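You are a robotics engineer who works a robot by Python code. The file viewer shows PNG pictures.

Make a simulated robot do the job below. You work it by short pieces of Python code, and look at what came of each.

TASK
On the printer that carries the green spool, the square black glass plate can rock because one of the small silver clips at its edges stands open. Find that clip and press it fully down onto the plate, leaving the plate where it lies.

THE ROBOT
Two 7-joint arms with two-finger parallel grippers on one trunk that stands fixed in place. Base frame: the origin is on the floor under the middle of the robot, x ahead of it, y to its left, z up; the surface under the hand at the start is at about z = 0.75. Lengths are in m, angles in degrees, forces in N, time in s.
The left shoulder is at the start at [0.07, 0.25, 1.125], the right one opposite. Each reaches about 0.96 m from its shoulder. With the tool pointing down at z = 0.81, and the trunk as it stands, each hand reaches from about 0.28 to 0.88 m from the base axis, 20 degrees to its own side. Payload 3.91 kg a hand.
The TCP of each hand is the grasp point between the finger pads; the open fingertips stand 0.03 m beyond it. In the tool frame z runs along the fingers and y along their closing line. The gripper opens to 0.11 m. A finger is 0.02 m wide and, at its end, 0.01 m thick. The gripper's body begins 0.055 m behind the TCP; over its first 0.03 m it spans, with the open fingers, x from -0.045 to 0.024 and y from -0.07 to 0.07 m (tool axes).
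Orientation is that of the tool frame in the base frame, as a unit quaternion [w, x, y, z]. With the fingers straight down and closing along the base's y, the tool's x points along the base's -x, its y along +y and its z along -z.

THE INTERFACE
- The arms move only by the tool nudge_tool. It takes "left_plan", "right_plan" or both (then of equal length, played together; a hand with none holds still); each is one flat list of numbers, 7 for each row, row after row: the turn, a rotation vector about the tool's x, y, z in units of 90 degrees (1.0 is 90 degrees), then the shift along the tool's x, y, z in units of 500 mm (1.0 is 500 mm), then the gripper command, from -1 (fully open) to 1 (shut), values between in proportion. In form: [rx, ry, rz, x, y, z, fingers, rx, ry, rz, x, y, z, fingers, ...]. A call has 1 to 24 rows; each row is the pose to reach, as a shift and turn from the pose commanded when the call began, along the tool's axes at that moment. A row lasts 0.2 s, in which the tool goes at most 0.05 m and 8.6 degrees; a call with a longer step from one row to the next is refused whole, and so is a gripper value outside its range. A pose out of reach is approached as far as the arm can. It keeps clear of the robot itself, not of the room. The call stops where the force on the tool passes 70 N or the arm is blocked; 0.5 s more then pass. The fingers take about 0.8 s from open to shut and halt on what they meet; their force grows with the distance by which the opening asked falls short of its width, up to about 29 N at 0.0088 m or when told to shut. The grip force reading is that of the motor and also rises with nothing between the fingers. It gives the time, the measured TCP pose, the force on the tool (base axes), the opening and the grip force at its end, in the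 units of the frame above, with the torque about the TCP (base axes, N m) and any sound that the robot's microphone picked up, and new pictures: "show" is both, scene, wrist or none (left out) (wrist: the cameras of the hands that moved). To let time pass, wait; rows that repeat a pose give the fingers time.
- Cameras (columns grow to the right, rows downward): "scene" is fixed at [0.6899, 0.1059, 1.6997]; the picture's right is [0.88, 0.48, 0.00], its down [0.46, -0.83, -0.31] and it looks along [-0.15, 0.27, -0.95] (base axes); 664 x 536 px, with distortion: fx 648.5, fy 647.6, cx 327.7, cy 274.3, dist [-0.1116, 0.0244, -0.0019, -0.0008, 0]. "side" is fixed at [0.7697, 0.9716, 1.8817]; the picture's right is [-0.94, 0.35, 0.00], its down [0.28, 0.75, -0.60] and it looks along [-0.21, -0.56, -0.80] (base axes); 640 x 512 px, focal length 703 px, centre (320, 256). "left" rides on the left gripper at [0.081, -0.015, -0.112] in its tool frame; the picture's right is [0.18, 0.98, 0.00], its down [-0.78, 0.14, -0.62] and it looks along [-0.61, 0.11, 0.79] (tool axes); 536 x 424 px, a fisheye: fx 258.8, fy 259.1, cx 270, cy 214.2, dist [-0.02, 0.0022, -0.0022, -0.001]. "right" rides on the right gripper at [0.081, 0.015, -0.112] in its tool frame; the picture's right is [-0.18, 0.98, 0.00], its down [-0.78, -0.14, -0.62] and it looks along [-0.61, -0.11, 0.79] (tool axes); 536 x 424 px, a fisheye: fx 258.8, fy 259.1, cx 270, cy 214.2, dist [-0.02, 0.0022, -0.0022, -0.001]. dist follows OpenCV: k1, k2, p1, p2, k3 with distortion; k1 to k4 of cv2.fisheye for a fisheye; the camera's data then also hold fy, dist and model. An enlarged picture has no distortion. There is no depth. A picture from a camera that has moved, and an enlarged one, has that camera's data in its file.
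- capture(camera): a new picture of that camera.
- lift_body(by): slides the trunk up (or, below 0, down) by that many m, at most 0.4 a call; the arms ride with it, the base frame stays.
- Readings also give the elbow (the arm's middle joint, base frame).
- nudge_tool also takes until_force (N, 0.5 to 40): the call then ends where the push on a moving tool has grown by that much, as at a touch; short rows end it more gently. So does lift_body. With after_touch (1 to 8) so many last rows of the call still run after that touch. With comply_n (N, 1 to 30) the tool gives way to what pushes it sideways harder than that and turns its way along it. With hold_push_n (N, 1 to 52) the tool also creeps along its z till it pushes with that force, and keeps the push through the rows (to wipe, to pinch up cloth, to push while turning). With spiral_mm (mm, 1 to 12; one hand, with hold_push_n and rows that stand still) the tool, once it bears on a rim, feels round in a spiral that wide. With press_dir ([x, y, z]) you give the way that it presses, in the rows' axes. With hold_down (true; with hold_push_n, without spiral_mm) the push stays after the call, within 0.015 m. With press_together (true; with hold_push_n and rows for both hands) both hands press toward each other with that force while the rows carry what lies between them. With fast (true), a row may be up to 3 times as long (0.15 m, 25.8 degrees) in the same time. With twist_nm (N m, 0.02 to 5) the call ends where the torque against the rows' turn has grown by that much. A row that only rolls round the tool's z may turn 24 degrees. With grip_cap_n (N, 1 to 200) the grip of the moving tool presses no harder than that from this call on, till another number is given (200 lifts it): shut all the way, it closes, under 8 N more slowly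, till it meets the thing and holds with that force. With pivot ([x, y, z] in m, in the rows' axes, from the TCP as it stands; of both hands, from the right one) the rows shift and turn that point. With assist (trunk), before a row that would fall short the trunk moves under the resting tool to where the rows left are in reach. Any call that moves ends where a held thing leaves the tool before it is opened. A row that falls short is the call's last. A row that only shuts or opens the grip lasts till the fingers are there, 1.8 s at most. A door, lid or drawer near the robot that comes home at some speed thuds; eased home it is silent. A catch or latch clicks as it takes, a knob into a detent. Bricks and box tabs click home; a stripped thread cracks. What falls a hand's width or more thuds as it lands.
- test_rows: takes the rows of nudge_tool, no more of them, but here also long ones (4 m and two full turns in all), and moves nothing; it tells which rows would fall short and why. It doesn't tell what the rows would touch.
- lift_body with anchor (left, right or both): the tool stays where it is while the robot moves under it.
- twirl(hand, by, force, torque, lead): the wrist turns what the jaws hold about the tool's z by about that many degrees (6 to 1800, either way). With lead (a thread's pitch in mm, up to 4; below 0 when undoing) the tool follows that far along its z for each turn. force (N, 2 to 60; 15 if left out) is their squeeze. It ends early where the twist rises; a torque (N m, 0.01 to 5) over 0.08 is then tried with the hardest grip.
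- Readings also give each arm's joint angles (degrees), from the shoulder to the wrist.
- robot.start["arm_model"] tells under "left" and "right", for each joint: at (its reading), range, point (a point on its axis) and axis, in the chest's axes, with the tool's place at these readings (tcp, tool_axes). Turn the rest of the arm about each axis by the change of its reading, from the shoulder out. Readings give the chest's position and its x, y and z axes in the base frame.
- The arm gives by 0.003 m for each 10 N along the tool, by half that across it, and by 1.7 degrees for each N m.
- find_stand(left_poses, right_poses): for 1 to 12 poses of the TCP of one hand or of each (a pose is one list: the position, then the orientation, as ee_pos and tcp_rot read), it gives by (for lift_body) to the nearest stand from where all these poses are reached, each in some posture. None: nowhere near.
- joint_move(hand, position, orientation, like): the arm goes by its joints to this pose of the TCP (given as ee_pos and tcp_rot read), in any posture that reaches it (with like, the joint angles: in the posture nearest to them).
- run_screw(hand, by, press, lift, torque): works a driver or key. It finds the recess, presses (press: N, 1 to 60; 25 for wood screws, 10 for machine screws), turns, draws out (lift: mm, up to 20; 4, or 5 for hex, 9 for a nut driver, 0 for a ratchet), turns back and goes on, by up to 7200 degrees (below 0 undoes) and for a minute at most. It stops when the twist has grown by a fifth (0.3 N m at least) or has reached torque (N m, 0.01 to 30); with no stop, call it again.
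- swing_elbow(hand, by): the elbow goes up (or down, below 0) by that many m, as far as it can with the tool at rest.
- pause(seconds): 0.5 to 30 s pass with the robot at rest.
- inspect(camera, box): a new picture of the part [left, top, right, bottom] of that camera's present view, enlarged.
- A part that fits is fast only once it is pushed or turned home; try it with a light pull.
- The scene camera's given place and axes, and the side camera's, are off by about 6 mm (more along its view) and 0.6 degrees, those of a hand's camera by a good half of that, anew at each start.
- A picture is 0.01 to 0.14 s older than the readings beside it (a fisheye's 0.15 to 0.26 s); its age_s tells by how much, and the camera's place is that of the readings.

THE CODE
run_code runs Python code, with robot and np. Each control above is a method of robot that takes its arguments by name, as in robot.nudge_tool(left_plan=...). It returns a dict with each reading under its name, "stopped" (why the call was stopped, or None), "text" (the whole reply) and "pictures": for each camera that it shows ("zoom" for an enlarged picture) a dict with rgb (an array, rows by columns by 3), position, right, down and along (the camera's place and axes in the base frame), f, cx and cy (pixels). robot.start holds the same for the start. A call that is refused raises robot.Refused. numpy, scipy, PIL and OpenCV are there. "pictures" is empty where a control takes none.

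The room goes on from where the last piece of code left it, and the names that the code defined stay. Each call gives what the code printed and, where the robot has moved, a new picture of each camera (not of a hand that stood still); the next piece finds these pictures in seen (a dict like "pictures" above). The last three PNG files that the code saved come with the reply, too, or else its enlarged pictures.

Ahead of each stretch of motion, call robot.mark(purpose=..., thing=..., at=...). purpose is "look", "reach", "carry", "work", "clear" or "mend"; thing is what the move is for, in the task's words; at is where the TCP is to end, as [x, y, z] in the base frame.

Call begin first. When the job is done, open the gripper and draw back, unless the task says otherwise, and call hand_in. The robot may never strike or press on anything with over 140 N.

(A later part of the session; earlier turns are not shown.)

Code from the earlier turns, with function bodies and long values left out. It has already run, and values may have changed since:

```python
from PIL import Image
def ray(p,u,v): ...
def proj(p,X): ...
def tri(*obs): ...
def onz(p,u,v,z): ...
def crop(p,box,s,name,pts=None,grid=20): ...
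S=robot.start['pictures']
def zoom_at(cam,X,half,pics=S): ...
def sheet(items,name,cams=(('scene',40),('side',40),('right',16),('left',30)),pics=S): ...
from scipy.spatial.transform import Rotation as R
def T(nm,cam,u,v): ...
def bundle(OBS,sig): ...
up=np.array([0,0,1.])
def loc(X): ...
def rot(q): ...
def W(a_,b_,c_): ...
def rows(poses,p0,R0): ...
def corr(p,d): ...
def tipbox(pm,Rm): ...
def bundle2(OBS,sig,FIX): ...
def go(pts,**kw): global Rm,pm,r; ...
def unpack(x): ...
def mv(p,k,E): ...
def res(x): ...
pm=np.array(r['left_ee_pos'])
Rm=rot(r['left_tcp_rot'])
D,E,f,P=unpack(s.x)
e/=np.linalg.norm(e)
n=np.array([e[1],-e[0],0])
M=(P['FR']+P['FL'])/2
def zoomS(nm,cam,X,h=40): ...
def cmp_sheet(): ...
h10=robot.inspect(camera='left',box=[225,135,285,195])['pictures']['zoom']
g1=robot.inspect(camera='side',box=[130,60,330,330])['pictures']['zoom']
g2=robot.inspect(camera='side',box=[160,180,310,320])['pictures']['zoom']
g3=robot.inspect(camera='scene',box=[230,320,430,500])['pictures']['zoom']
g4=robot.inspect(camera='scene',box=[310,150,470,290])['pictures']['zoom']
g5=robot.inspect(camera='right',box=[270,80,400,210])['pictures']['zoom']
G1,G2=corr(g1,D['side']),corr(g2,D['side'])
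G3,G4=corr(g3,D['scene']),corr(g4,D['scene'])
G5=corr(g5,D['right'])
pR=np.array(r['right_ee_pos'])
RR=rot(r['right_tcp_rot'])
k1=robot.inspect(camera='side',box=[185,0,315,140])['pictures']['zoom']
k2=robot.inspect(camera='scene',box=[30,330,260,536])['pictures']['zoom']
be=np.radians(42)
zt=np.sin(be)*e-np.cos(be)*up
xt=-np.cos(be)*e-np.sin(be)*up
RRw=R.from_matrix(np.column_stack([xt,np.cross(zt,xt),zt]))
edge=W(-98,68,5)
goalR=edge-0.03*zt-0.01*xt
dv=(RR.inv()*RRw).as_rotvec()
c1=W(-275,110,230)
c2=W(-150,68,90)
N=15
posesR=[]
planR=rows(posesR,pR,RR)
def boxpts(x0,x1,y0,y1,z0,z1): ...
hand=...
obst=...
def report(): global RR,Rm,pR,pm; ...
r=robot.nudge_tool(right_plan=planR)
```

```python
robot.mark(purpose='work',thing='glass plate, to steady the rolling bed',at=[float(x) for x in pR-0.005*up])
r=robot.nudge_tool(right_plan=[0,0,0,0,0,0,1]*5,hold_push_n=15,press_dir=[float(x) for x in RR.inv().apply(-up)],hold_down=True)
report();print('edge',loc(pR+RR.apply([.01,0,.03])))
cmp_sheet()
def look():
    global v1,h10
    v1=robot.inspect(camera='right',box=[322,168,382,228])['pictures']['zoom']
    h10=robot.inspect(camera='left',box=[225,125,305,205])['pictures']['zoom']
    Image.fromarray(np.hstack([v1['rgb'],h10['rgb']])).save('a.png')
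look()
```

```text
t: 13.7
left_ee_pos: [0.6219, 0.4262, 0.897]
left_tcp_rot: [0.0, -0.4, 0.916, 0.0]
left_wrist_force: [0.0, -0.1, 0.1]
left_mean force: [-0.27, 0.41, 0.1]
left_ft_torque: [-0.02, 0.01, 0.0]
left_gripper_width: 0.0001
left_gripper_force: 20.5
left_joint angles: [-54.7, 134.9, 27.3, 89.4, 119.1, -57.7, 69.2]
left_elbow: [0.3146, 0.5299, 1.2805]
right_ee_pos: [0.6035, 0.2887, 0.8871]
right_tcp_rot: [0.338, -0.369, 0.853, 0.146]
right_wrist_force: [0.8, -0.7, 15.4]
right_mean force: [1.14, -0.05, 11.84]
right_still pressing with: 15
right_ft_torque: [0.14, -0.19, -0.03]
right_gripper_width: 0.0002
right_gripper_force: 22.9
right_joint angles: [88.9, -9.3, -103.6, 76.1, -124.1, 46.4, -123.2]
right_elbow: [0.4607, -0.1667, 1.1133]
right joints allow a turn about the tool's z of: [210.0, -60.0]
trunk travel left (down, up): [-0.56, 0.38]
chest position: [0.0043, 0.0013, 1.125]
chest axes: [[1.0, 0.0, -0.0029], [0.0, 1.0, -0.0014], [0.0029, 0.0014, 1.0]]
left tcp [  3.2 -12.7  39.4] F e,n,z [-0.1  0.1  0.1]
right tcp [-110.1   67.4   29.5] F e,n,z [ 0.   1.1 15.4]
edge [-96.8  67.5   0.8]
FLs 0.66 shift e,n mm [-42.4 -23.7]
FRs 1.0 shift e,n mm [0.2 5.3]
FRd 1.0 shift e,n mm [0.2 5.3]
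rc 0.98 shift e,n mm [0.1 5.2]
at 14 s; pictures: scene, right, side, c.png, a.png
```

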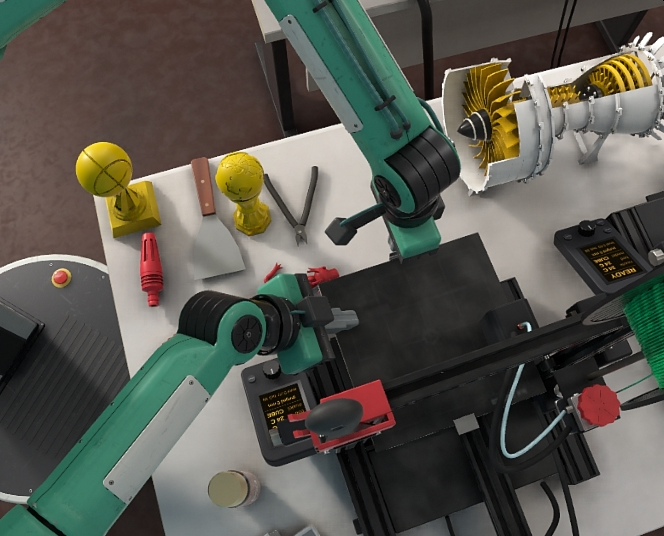

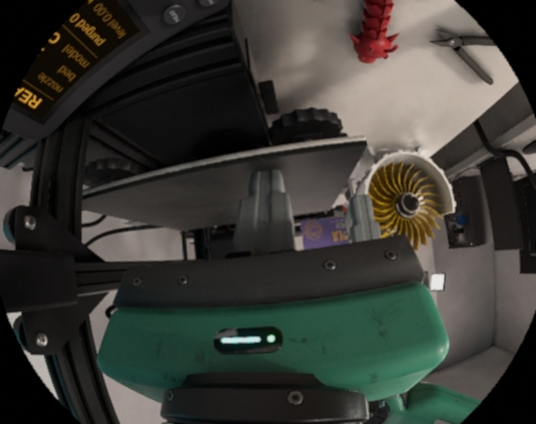

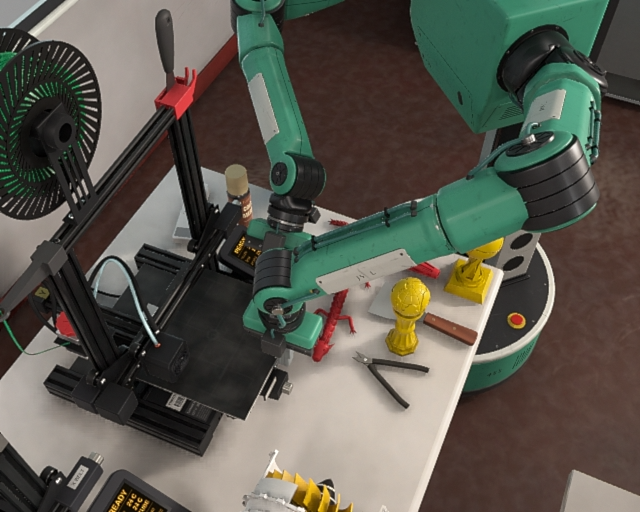

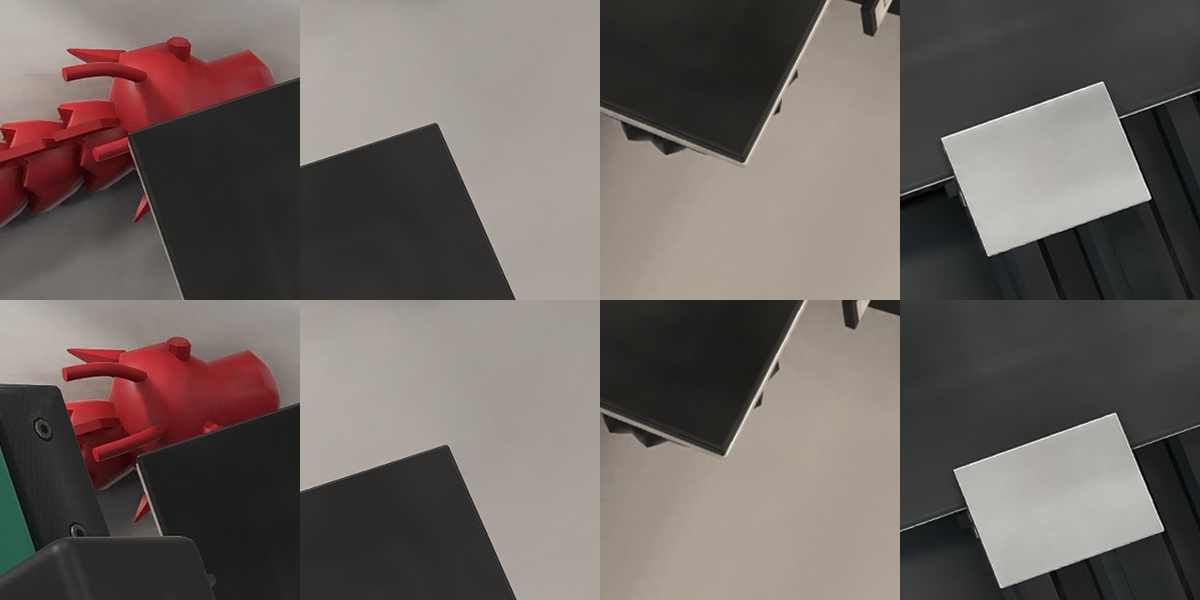

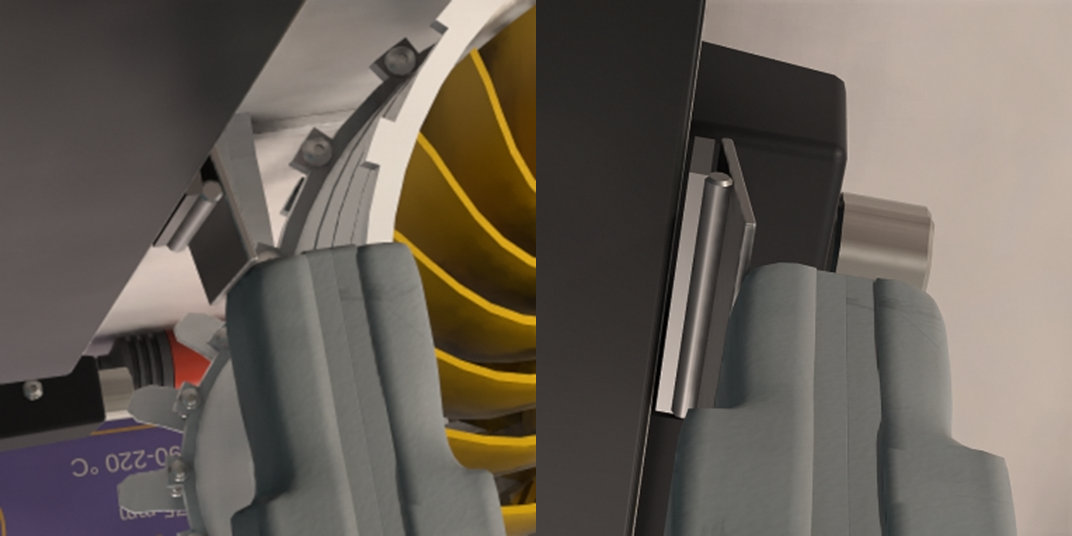

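```python
def go(pts,**kw):
    global r
    r=robot.nudge_tool(left_plan=rows([(W(*q),Rm,1) for q in pts],pm,Rm),**kw);report()
robot.mark(purpose='work',thing='open silver clip',at=[float(x) for x in W(2.2,8,36)])
go([(2.6,-13.4,36.5),(2.2,-12.8,35.7),(2.2,-10.5,36.5),(2.2,-8,37.5),(2.2,-5.5,38),(2.2,-3,38),(2.2,-.5,37.7),(2.2,2,37.2),(2.2,5,36.6),(2.2,8,36)],until_force=16)
cmp_sheet();look()
```

```text
t: 16.8
left_ee_pos: [0.6366, 0.411, 0.8925]
left_tcp_rot: [0.0, -0.4, 0.916, 0.0]
left_wrist_force: [-0.1, 0.0, 0.3]
left_ft_torque: [-0.01, 0.0, 0.06]
left_gripper_width: 0.0001
left_gripper_force: 20.2
left_joint angles: [-57.0, 137.4, 29.0, 86.9, 120.4, -57.6, 69.5]
left_elbow: [0.3364, 0.5133, 1.2715]
right_ee_pos: [0.6045, 0.2882, 0.8877]
right_tcp_rot: [0.337, -0.369, 0.854, 0.145]
right_wrist_force: [1.4, -3.2, 14.5]
right_still pressing with: 15
right_ft_torque: [0.02, -0.19, -0.04]
right_gripper_width: 0.0002
right_gripper_force: 22.7
right_joint angles: [89.0, -9.4, -103.6, 75.9, -123.9, 46.6, -123.3]
right_elbow: [0.4615, -0.1637, 1.1167]
left joints allow a turn about the tool's z of: [240.0, -110.0]
trunk travel left (down, up): [-0.56, 0.38]
chest position: [0.0047, 0.0009, 1.125]
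chest axes: [[1.0, 0.0, -0.0032], [0.0, 1.0, -0.001], [0.0032, 0.001, 1.0]]
left tcp [ 2.1  8.4 34.9] F e,n,z [-0.1 -0.1  0.3]
right tcp [-109.8   68.5   30.1] F e,n,z [-1.4  3.2 14.5]
FLs 0.66 shift e,n mm [-42.1 -22.7]
FRs 0.99 shift e,n mm [0.3 6.8]
FRd 0.99 shift e,n mm [0.2 6.6]
rc 0.99 shift e,n mm [-0.   6.6]
at 17 s; pictures: scene, left, side, c.png, a.png
```

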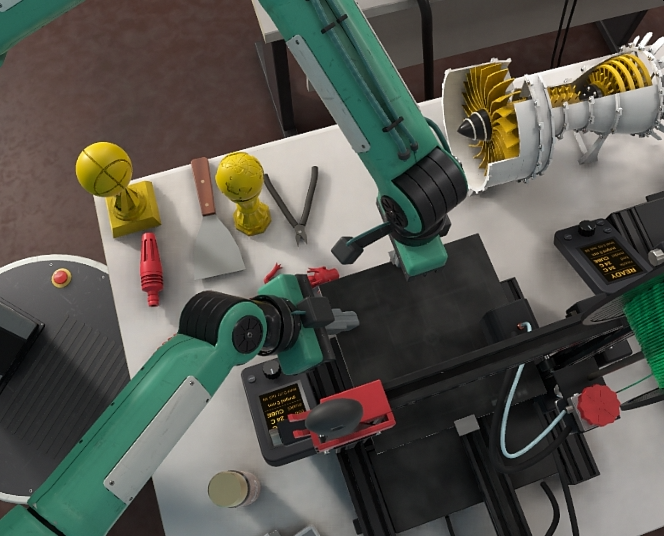

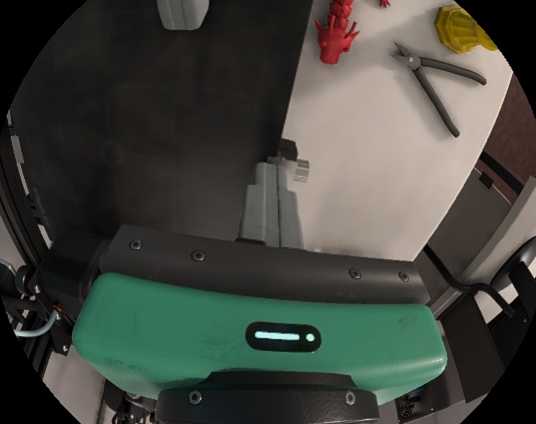

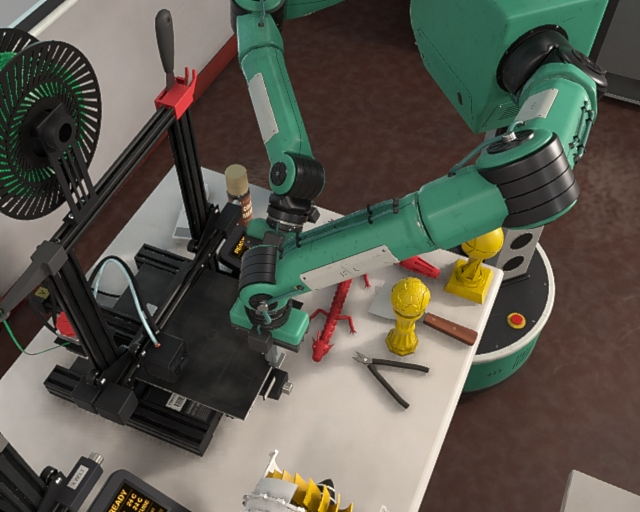

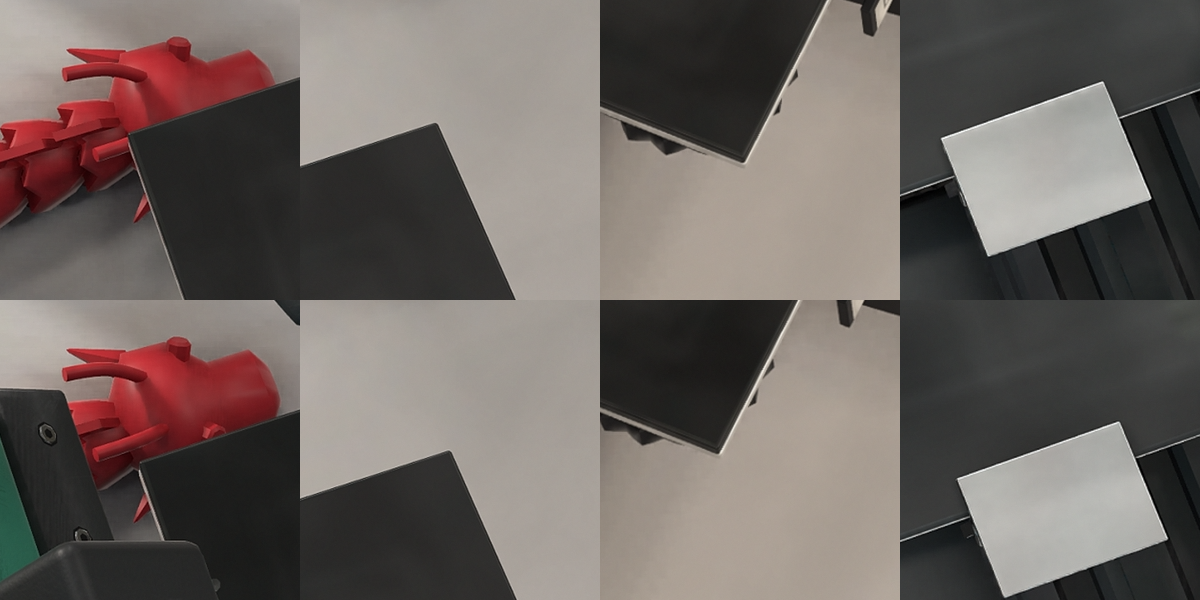

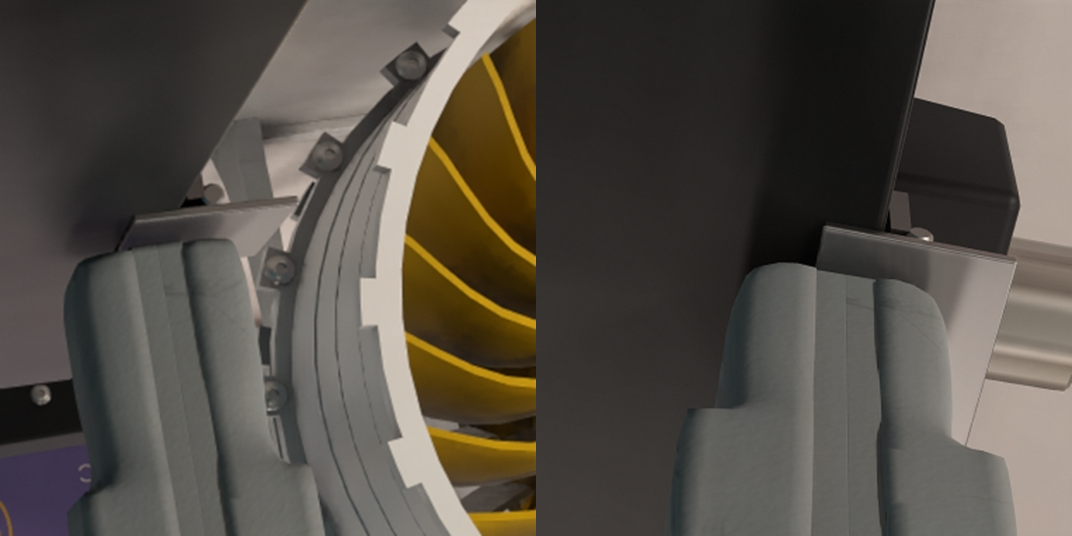

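```python
v_before=v1;h_before=h10
robot.mark(purpose='work',thing='silver clip',at=[float(x) for x in pm-0.002*up])
r=robot.nudge_tool(left_plan=[0,0,0,0,0,0,1]*5,hold_push_n=16,hold_down=True)
report();cmp_sheet();look()
```

```text
t: 17.9
left_ee_pos: [0.6365, 0.41, 0.8909]
left_tcp_rot: [0.001, -0.4, 0.916, 0.0]
left_wrist_force: [-3.0, 2.6, 17.3]
left_mean force: [-1.55, 1.72, 13.1]
left_still pressing with: 16
left_ft_torque: [0.09, 0.14, -0.01]
left_gripper_width: 0.0001
left_gripper_force: 19.7
left_joint angles: [-57.6, 137.5, 29.0, 86.6, 120.3, -57.4, 69.4]
left_elbow: [0.3361, 0.5119, 1.2738]
right_ee_pos: [0.6043, 0.2882, 0.8877]
right_tcp_rot: [0.34, -0.37, 0.853, 0.144]
right_wrist_force: [4.0, -1.9, 15.9]
right_mean force: [3.51, -2.35, 14.2]
right_still pressing with: 15
right_ft_torque: [0.11, -0.31, -0.07]
right_gripper_width: 0.0002
right_gripper_force: 22.8
right_joint angles: [88.8, -9.5, -103.7, 75.6, -124.1, 46.4, -123.3]
right_elbow: [0.4613, -0.1668, 1.1129]
left joints allow a turn about the tool's z of: [240.0, -110.0]
trunk travel left (down, up): [-0.56, 0.38]
chest position: [0.0017, -0.0, 1.1252]
chest axes: [[1.0, 0.0001, -0.0014], [-0.0001, 1.0, -0.0003], [0.0014, 0.0003, 1.0]]
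left tcp [ 1.3  9.  33.3] F e,n,z [-0.1 -4.  17.3]
right tcp [-109.9   68.3   30.1] F e,n,z [ 1.3  4.2 15.9]
FLs 0.66 shift e,n mm [-42.4 -23. ]
FRs 0.99 shift e,n mm [0.3 6.8]
FRd 1.0 shift e,n mm [0.2 6.6]
rc 0.99 shift e,n mm [-0.   6.6]
at 18 s; pictures: scene, side, c.png, a.png
```

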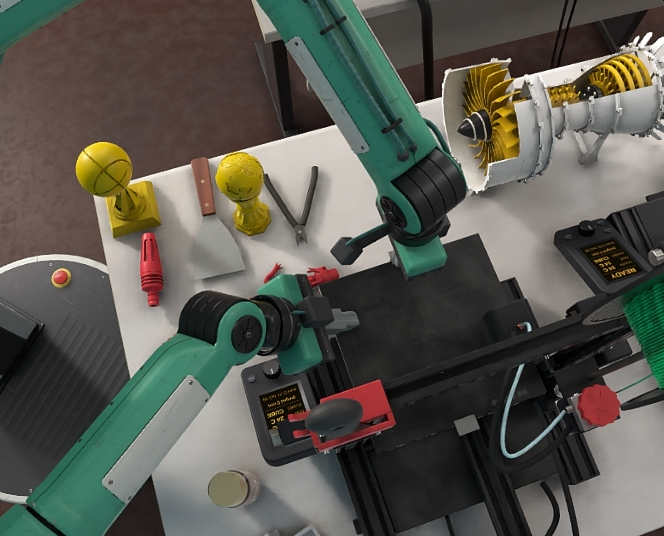

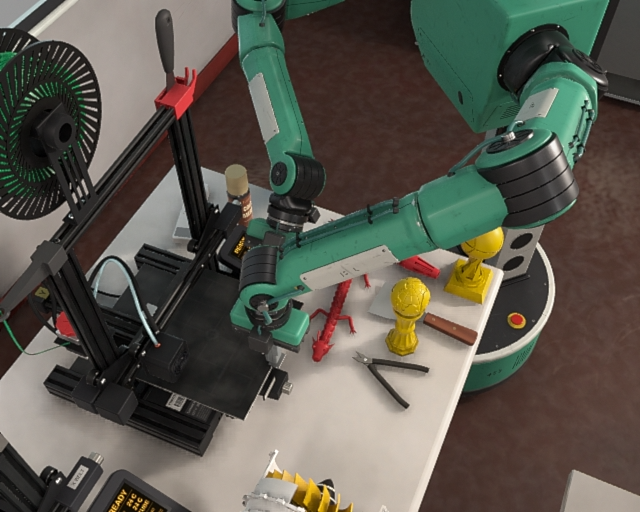

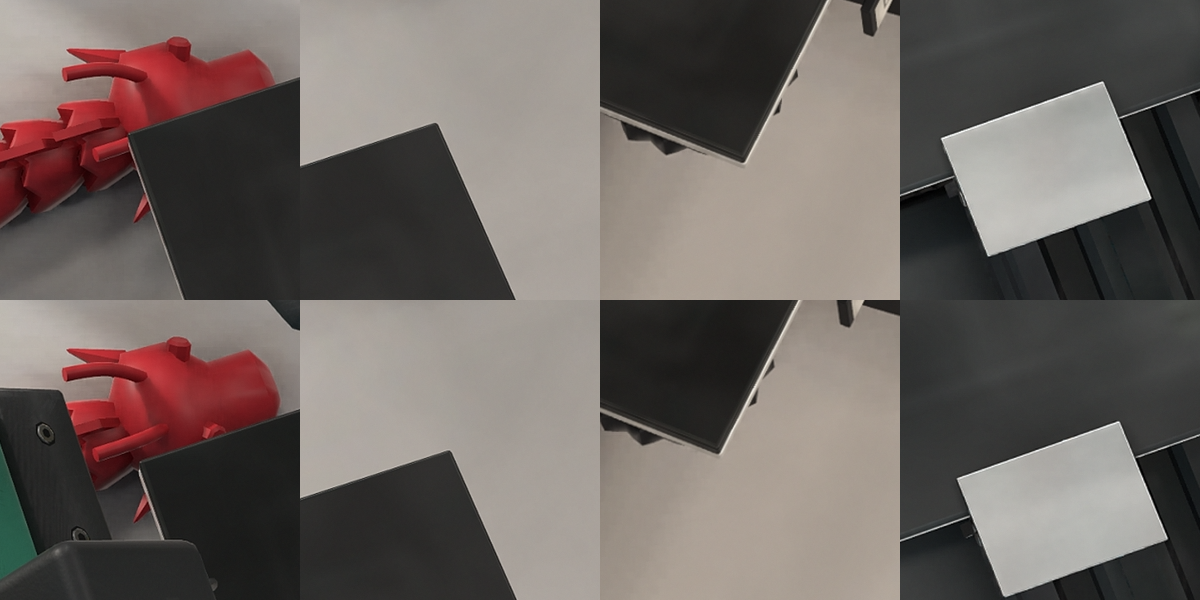

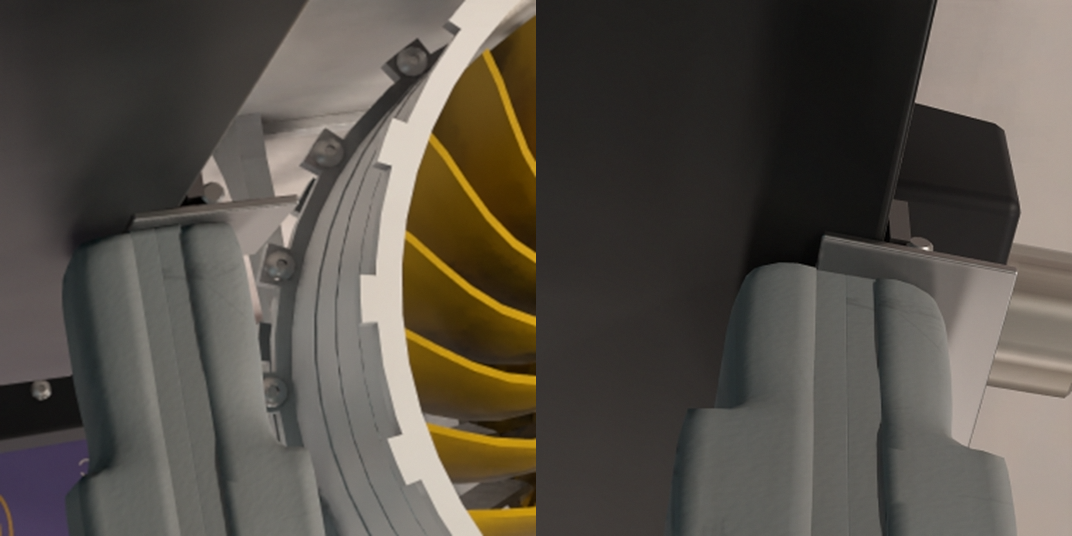

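```python
a0=loc(pR)
pts=[((0,0,6),1),((-1,0,18),1),((-12,-2,38),.6),((-35,-6,62),0),((-62,-10,84),-.6),((-82,-13,100),-1),((-90,-14,106),-1)]
robot.mark(purpose='clear',thing='glass plate',at=[float(x) for x in W(*(a0+pts[-1][0]))])
r=robot.nudge_tool(right_plan=rows([(W(*(a0+q)),RR,g) for q,g in pts],pR,RR))
report();cmp_sheet()
```

```text
t: 20.4
left_ee_pos: [0.6367, 0.4099, 0.8909]
left_tcp_rot: [0.0, -0.4, 0.916, 0.001]
left_wrist_force: [-3.7, 1.9, 15.3]
left_still pressing with: 16
left_ft_torque: [0.04, 0.18, -0.01]
left_gripper_width: 0.0001
left_gripper_force: 20.1
left_joint angles: [-57.4, 137.5, 29.0, 86.7, 120.3, -57.6, 69.5]
left_elbow: [0.3299, 0.5107, 1.2745]
right_ee_pos: [0.531, 0.2332, 0.9872]
right_tcp_rot: [0.332, -0.372, 0.855, 0.144]
right_wrist_force: [1.1, 0.4, -0.7]
right_ft_torque: [-0.01, -0.02, 0.0]
right_gripper_width: 0.1101
right_gripper_force: 0.0
right_joint angles: [99.1, -0.4, -98.1, 97.6, -120.1, 56.7, -115.9]
right_elbow: [0.4664, -0.2243, 1.1867]
right joints allow a turn about the tool's z of: [250.0, -80.0]
trunk travel left (down, up): [-0.56, 0.38]
chest position: [0.0031, 0.0013, 1.1253]
chest axes: [[1.0, 0.0, -0.0024], [0.0, 1.0, -0.001], [0.0024, 0.001, 1.0]]
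left tcp [ 1.3  9.3 33.3] F e,n,z [-1.1 -4.  15.3]
right tcp [-200.1   52.   129.6] F e,n,z [ 1.   0.5 -0.7]
FLs 0.6 shift e,n mm [-47.8  -8.5]
FRs 0.99 shift e,n mm [0.3 6.8]
FRd 0.99 shift e,n mm [0.2 6.6]
rc 0.98 shift e,n mm [-0.   6.6]
at 20 s; pictures: scene, right, side, c.png
```

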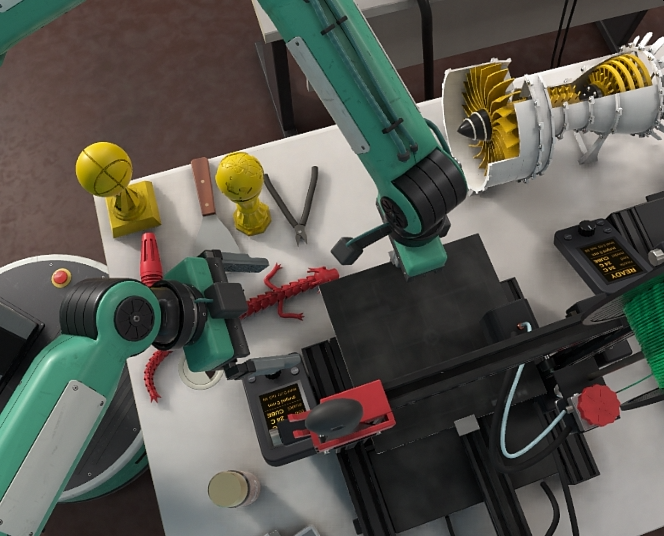

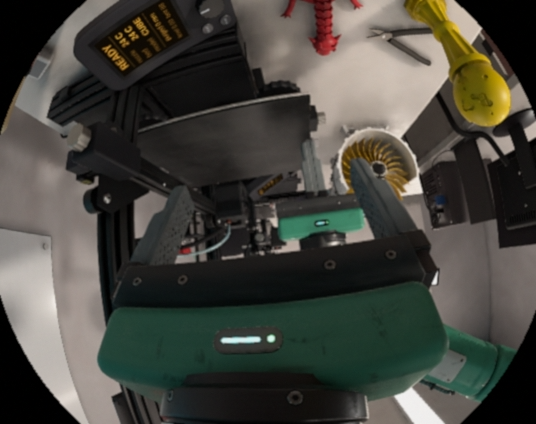

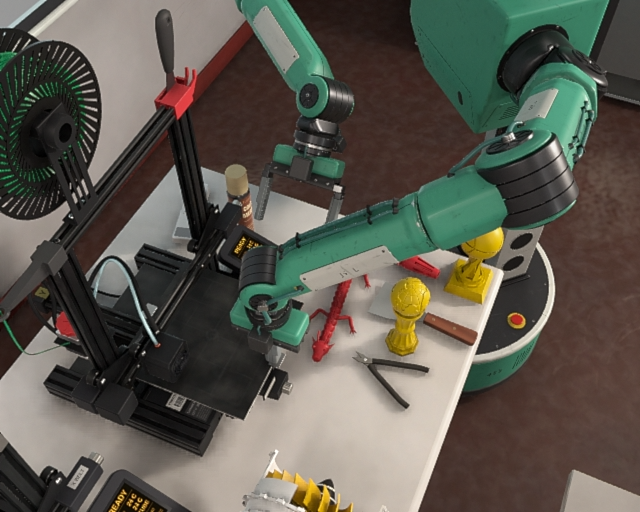

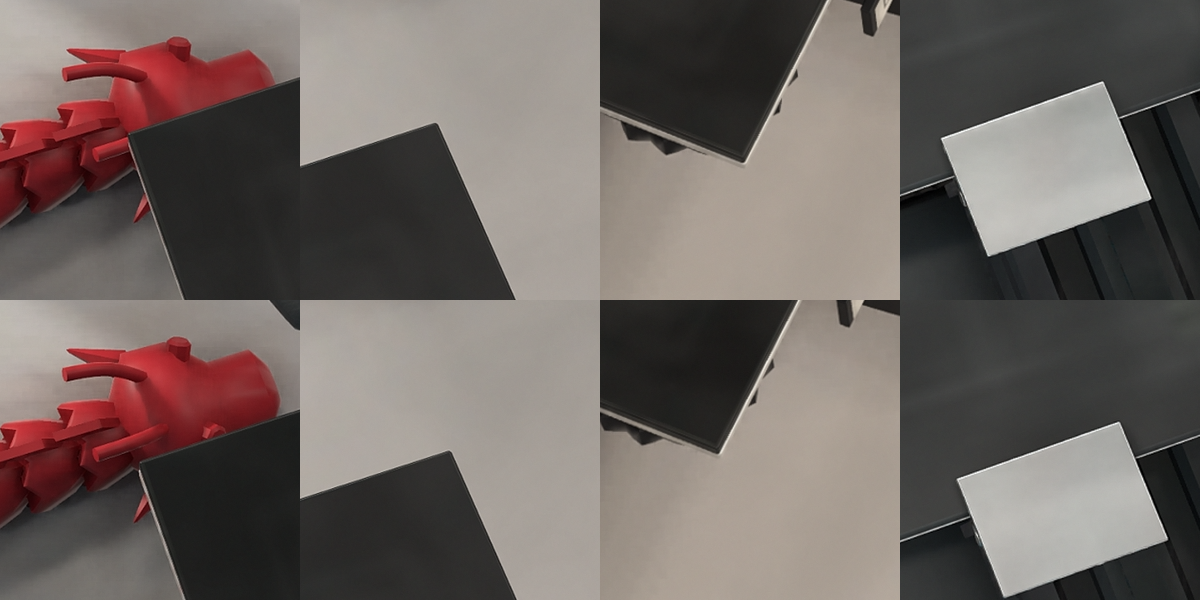

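```python
a0=loc(pm)
robot.mark(purpose='mend',thing='glass plate, rolled back with the bed',at=[float(x) for x in W(*(a0+[0,-6.6,0]))])
go([a0+[0,-d,0] for d in (1.5,3.5,5.5,7.5,9)],hold_push_n=16,hold_down=True)
cmp_sheet()
h10=robot.inspect(camera='left',box=[225,125,305,205])['pictures']['zoom'];Image.fromarray(h10['rgb']).save('a.png')
```

```text
t: 21.8
left_ee_pos: [0.6323, 0.414, 0.8913]
left_tcp_rot: [0.002, -0.4, 0.916, -0.003]
left_wrist_force: [0.6, -3.4, 16.5]
left_still pressing with: 16
left_ft_torque: [-0.08, 0.04, 0.01]
left_gripper_width: 0.0001
left_gripper_force: 19.8
left_joint angles: [-56.7, 136.3, 28.6, 87.7, 119.8, -56.9, 69.3]
left_elbow: [0.3293, 0.5217, 1.274]
right_ee_pos: [0.5311, 0.2331, 0.9876]
right_tcp_rot: [0.332, -0.373, 0.855, 0.144]
right_wrist_force: [0.3, -1.1, -0.8]
right_ft_torque: [0.0, 0.03, -0.02]
right_gripper_width: 0.1101
right_gripper_force: 0.0
right_joint angles: [99.1, -0.5, -98.0, 97.5, -120.1, 56.8, -115.9]
right_elbow: [0.4664, -0.2243, 1.1867]
left joints allow a turn about the tool's z of: [240.0, -110.0]
trunk travel left (down, up): [-0.56, 0.38]
chest position: [0.0031, -0.0002, 1.1252]
chest axes: [[1.0, -0.0001, -0.0029], [0.0001, 1.0, -0.0003], [0.0029, 0.0003, 1.0]]
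left tcp [ 1.3  3.2 33.7] F e,n,z [-2.1  2.8 16.5]
right tcp [-200.1   52.2  130. ] F e,n,z [-0.6  1.  -0.8]
FLs 0.66 shift e,n mm [0.2 0.1]
FRs 0.99 shift e,n mm [0.2 1.7]
FRd 0.99 shift e,n mm [0.3 1.5]
rc 1.0 shift e,n mm [-0.   1.7]
at 22 s; pictures: scene, left, side, c.png, a.png
```

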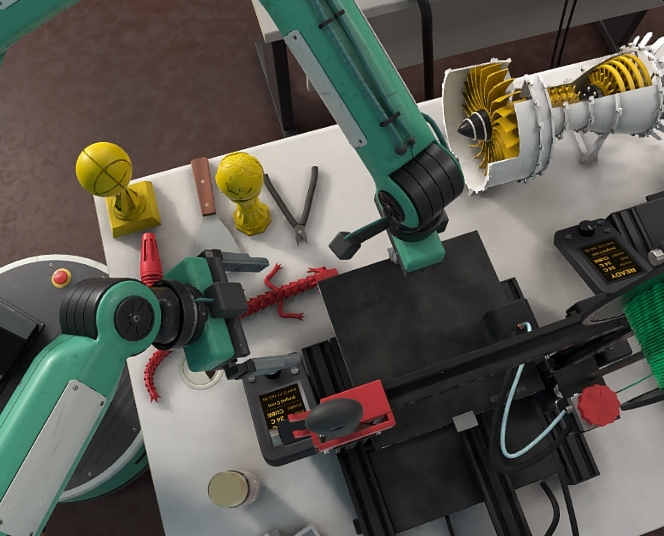

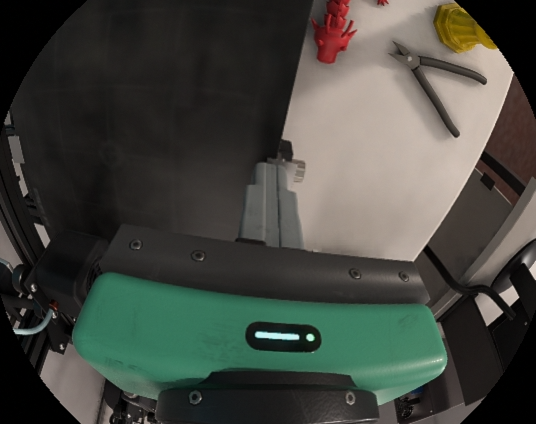

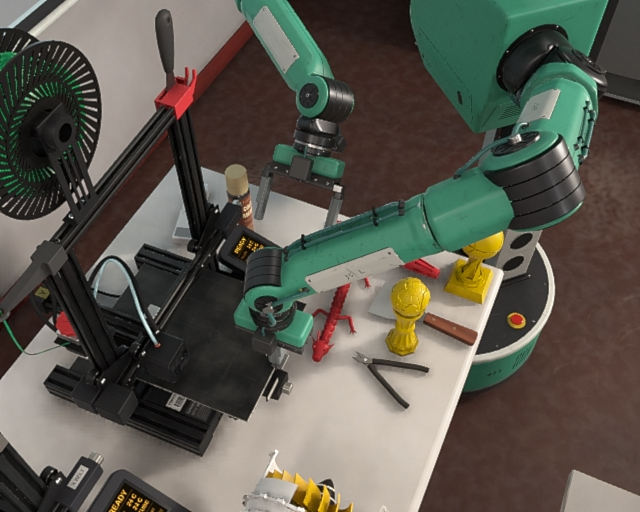

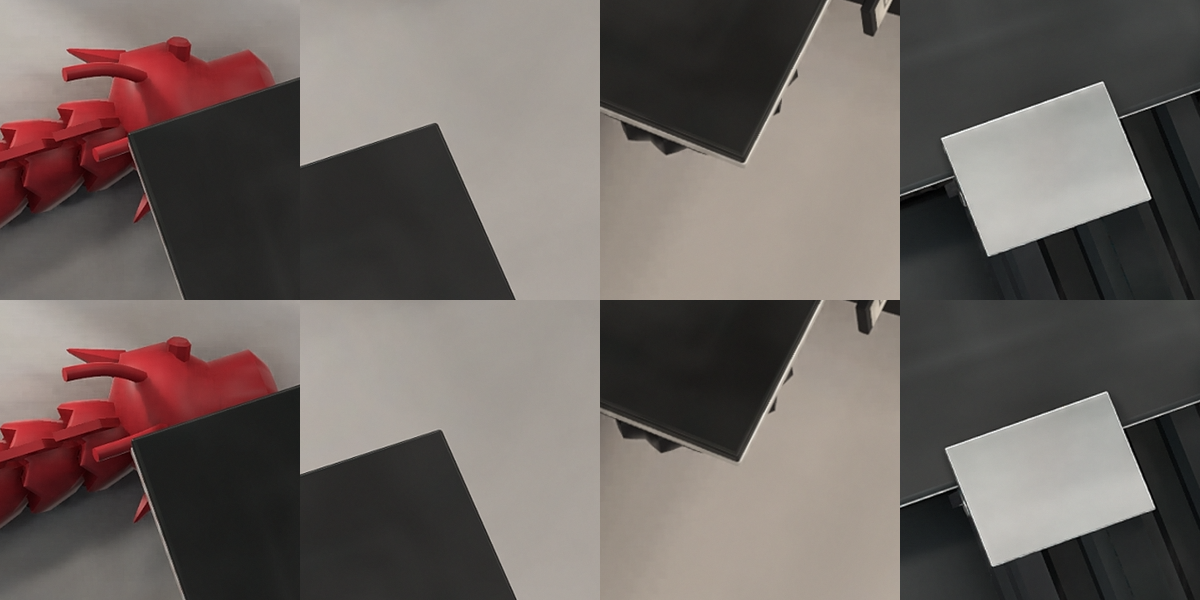

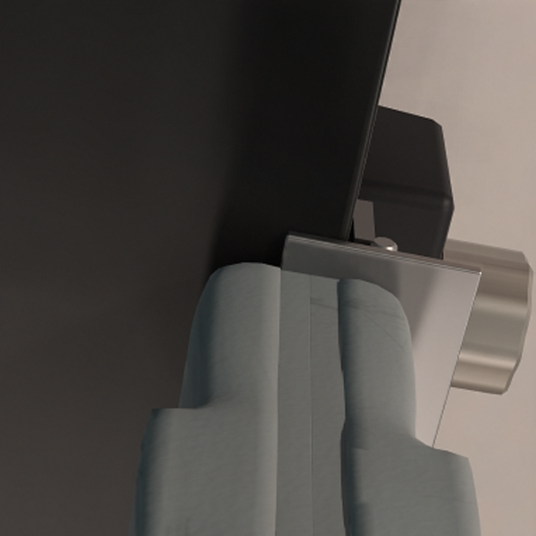

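```python
a0=loc(pm)
pts=[((0,0,6),1),((0,0,19),1),((0,-6,42),.6),((0,-22,70),0),((0,-44,96),-.6),((0,-62,113),-1),((0,-70,120),-1)]
robot.mark(purpose='clear',thing='silver clip',at=[float(x) for x in W(*(a0+pts[-1][0]))])
r=robot.nudge_tool(left_plan=rows([(W(*(a0+q)),Rm,g) for q,g in pts],pm,Rm))
report();cmp_sheet()
y1=robot.inspect(camera='scene',box=[360,215,440,280])['pictures']['zoom']
y2=robot.inspect(camera='side',box=[235,345,315,415])['pictures']['zoom']
now={'right':robot.capture(camera='right')['pictures']['right'],'left':robot.capture(camera='left')['pictures']['left']}
y3=zoom_at('right',W(2,-2,0),22,now);y4=zoom_at('left',W(2,-2,0),28,now)
Image.fromarray(np.hstack([y1['rgb'][:512],y2['rgb']])).save('a.png')
Image.fromarray(np.hstack([y3['rgb'],y4['rgb']])).save('b.png')
```

```text
t: 23.8
left_ee_pos: [0.5789, 0.4644, 1.0039]
left_tcp_rot: [0.0, -0.4, 0.916, -0.002]
left_wrist_force: [-0.2, 0.1, 0.0]
left_ft_torque: [0.01, 0.02, -0.01]
left_gripper_width: 0.11
left_gripper_force: 0.2
left_joint angles: [-37.8, 127.3, 24.5, 94.5, 118.7, -70.2, 66.6]
left_elbow: [0.2367, 0.5648, 1.3087]
right_ee_pos: [0.5336, 0.2341, 0.9871]
right_tcp_rot: [0.332, -0.373, 0.855, 0.144]
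right_wrist_force: [-0.4, -0.4, -0.3]
right_ft_torque: [0.01, 0.0, -0.02]
right_gripper_width: 0.1101
right_gripper_force: 0.1
right_joint angles: [99.1, -0.3, -98.0, 97.7, -120.1, 56.8, -115.8]
right_elbow: [0.4642, -0.2289, 1.1841]
left joints allow a turn about the tool's z of: [240.0, -120.0]
trunk travel left (down, up): [-0.56, 0.38]
chest position: [0.0035, 0.0029, 1.1248]
chest axes: [[1.0, 0.0, -0.0039], [0.0, 1.0, -0.002], [0.0039, 0.002, 1.0]]
left tcp [  1.9 -70.2 146.3] F e,n,z [-0.1 -0.2  0. ]
right tcp [-197.7   53.3  129.5] F e,n,z [-0.6 -0.  -0.3]
FLs 0.94 shift e,n mm [0.2 0.1]
FRs 1.0 shift e,n mm [0.3 0.3]
FRd 0.99 shift e,n mm [0.4 0.3]
rc 0.98 shift e,n mm [0.  0.3]
at 24 s; pictures: scene, left, side, c.png, a.png, b.png
```

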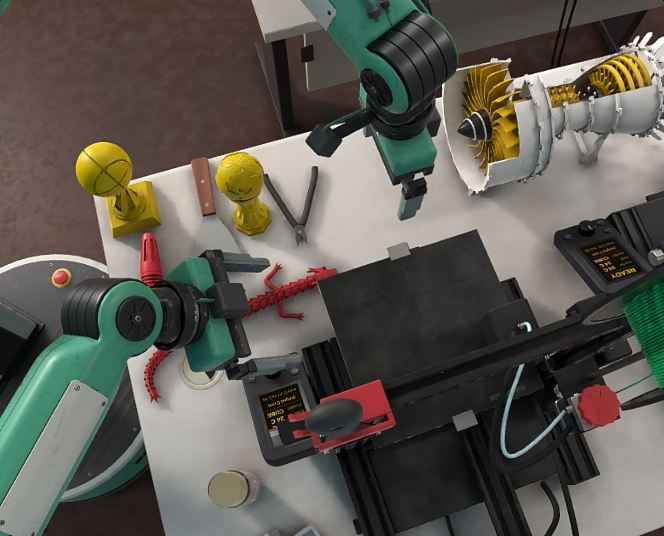

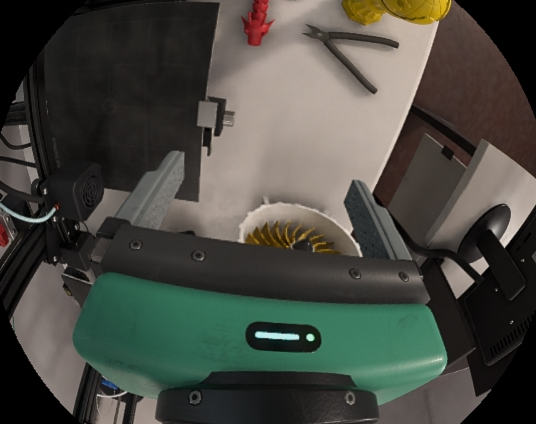

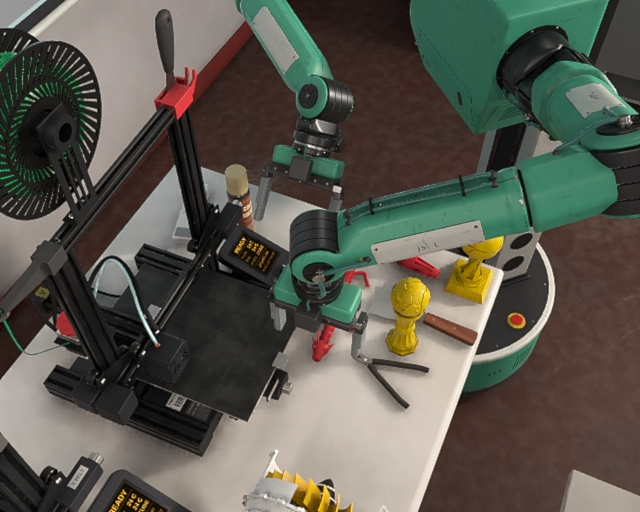

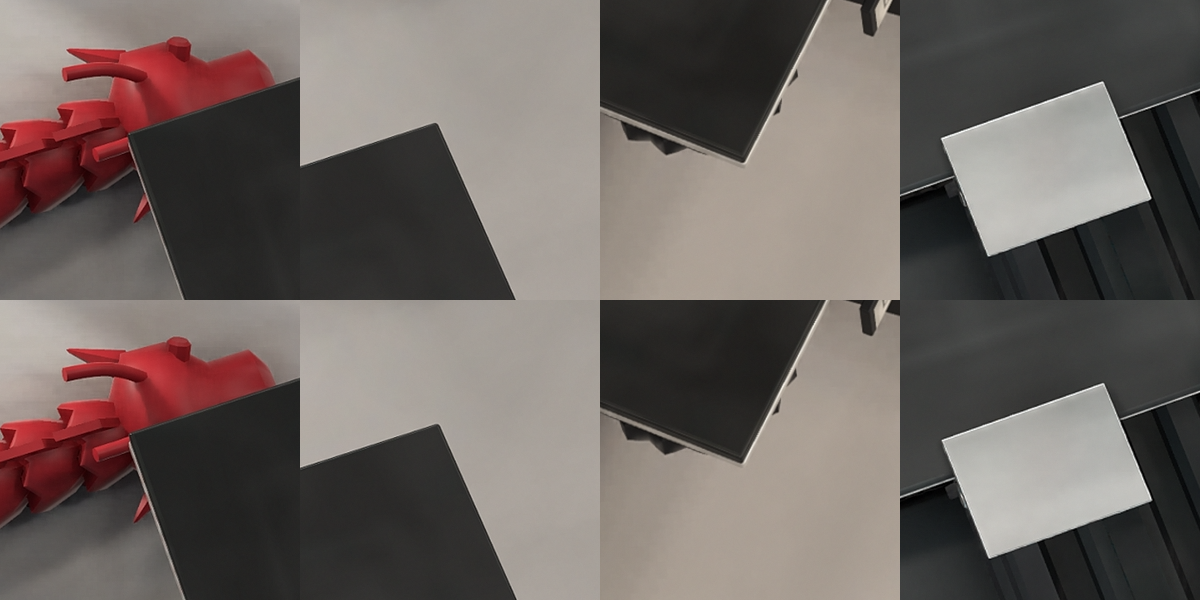

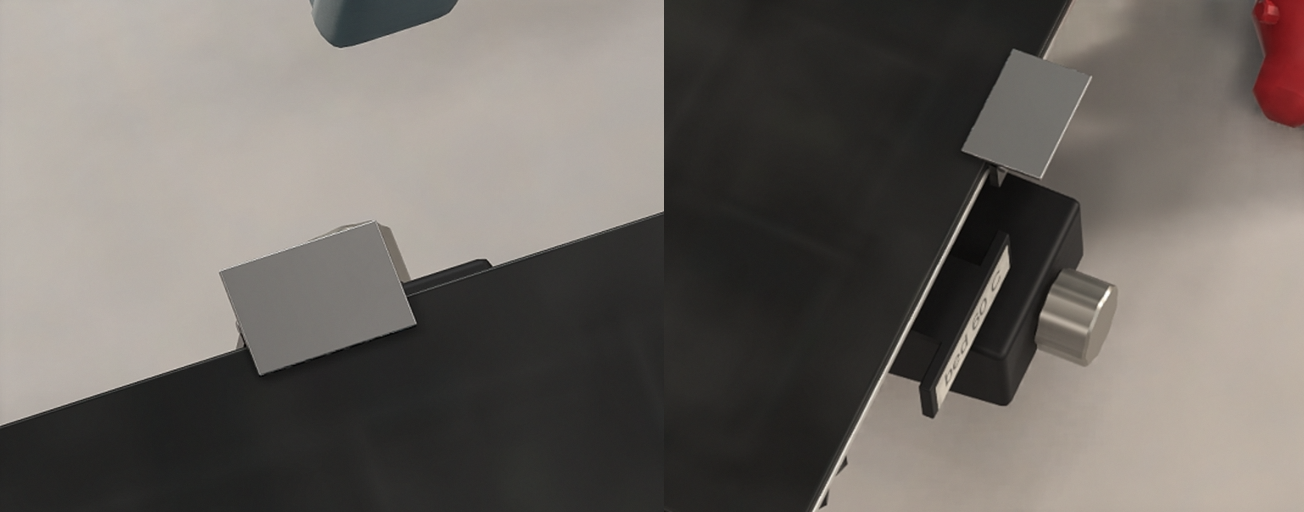

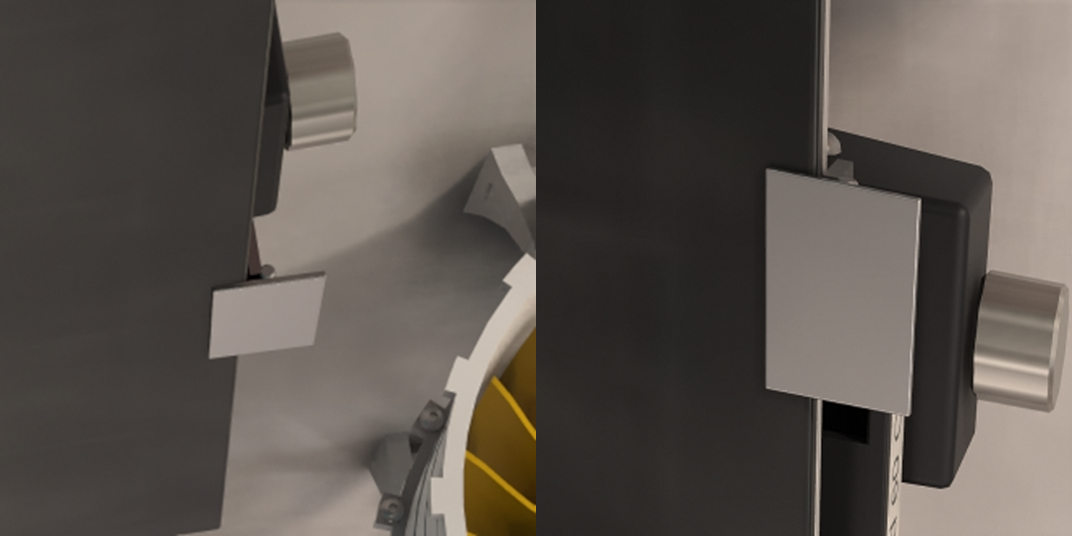

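```python
Y1,Y2=corr(y1,D['scene']),corr(y2,D['side'])
for nm,a_,b_ in (('tip L',(260,374),(1013,48)),('tip R',(416,323),(962,151)),('tail L',(220,271),(1092,74)),('tail R',(376,221),(1042,177))):
    X,r_=tri((Y1,*a_),(Y2,b_[0]-664,b_[1]));print(nm,loc(X),r_)
```

```text
tip L [-11.9   5.8   1.8] [np.float64(0.1), np.float64(0.1)]
tip R [15.9  5.6  1.3] [np.float64(0.0), np.float64(0.0)]
tail L [-12.1 -13.4   2.5] [np.float64(0.3), np.float64(0.3)]
tail R [ 15.7 -13.5   2.2] [np.float64(0.4), np.float64(0.4)]
at 24 s; pictures: none, as the robot has not moved
```

Request:
hand_in()

```text
Handed in.
```

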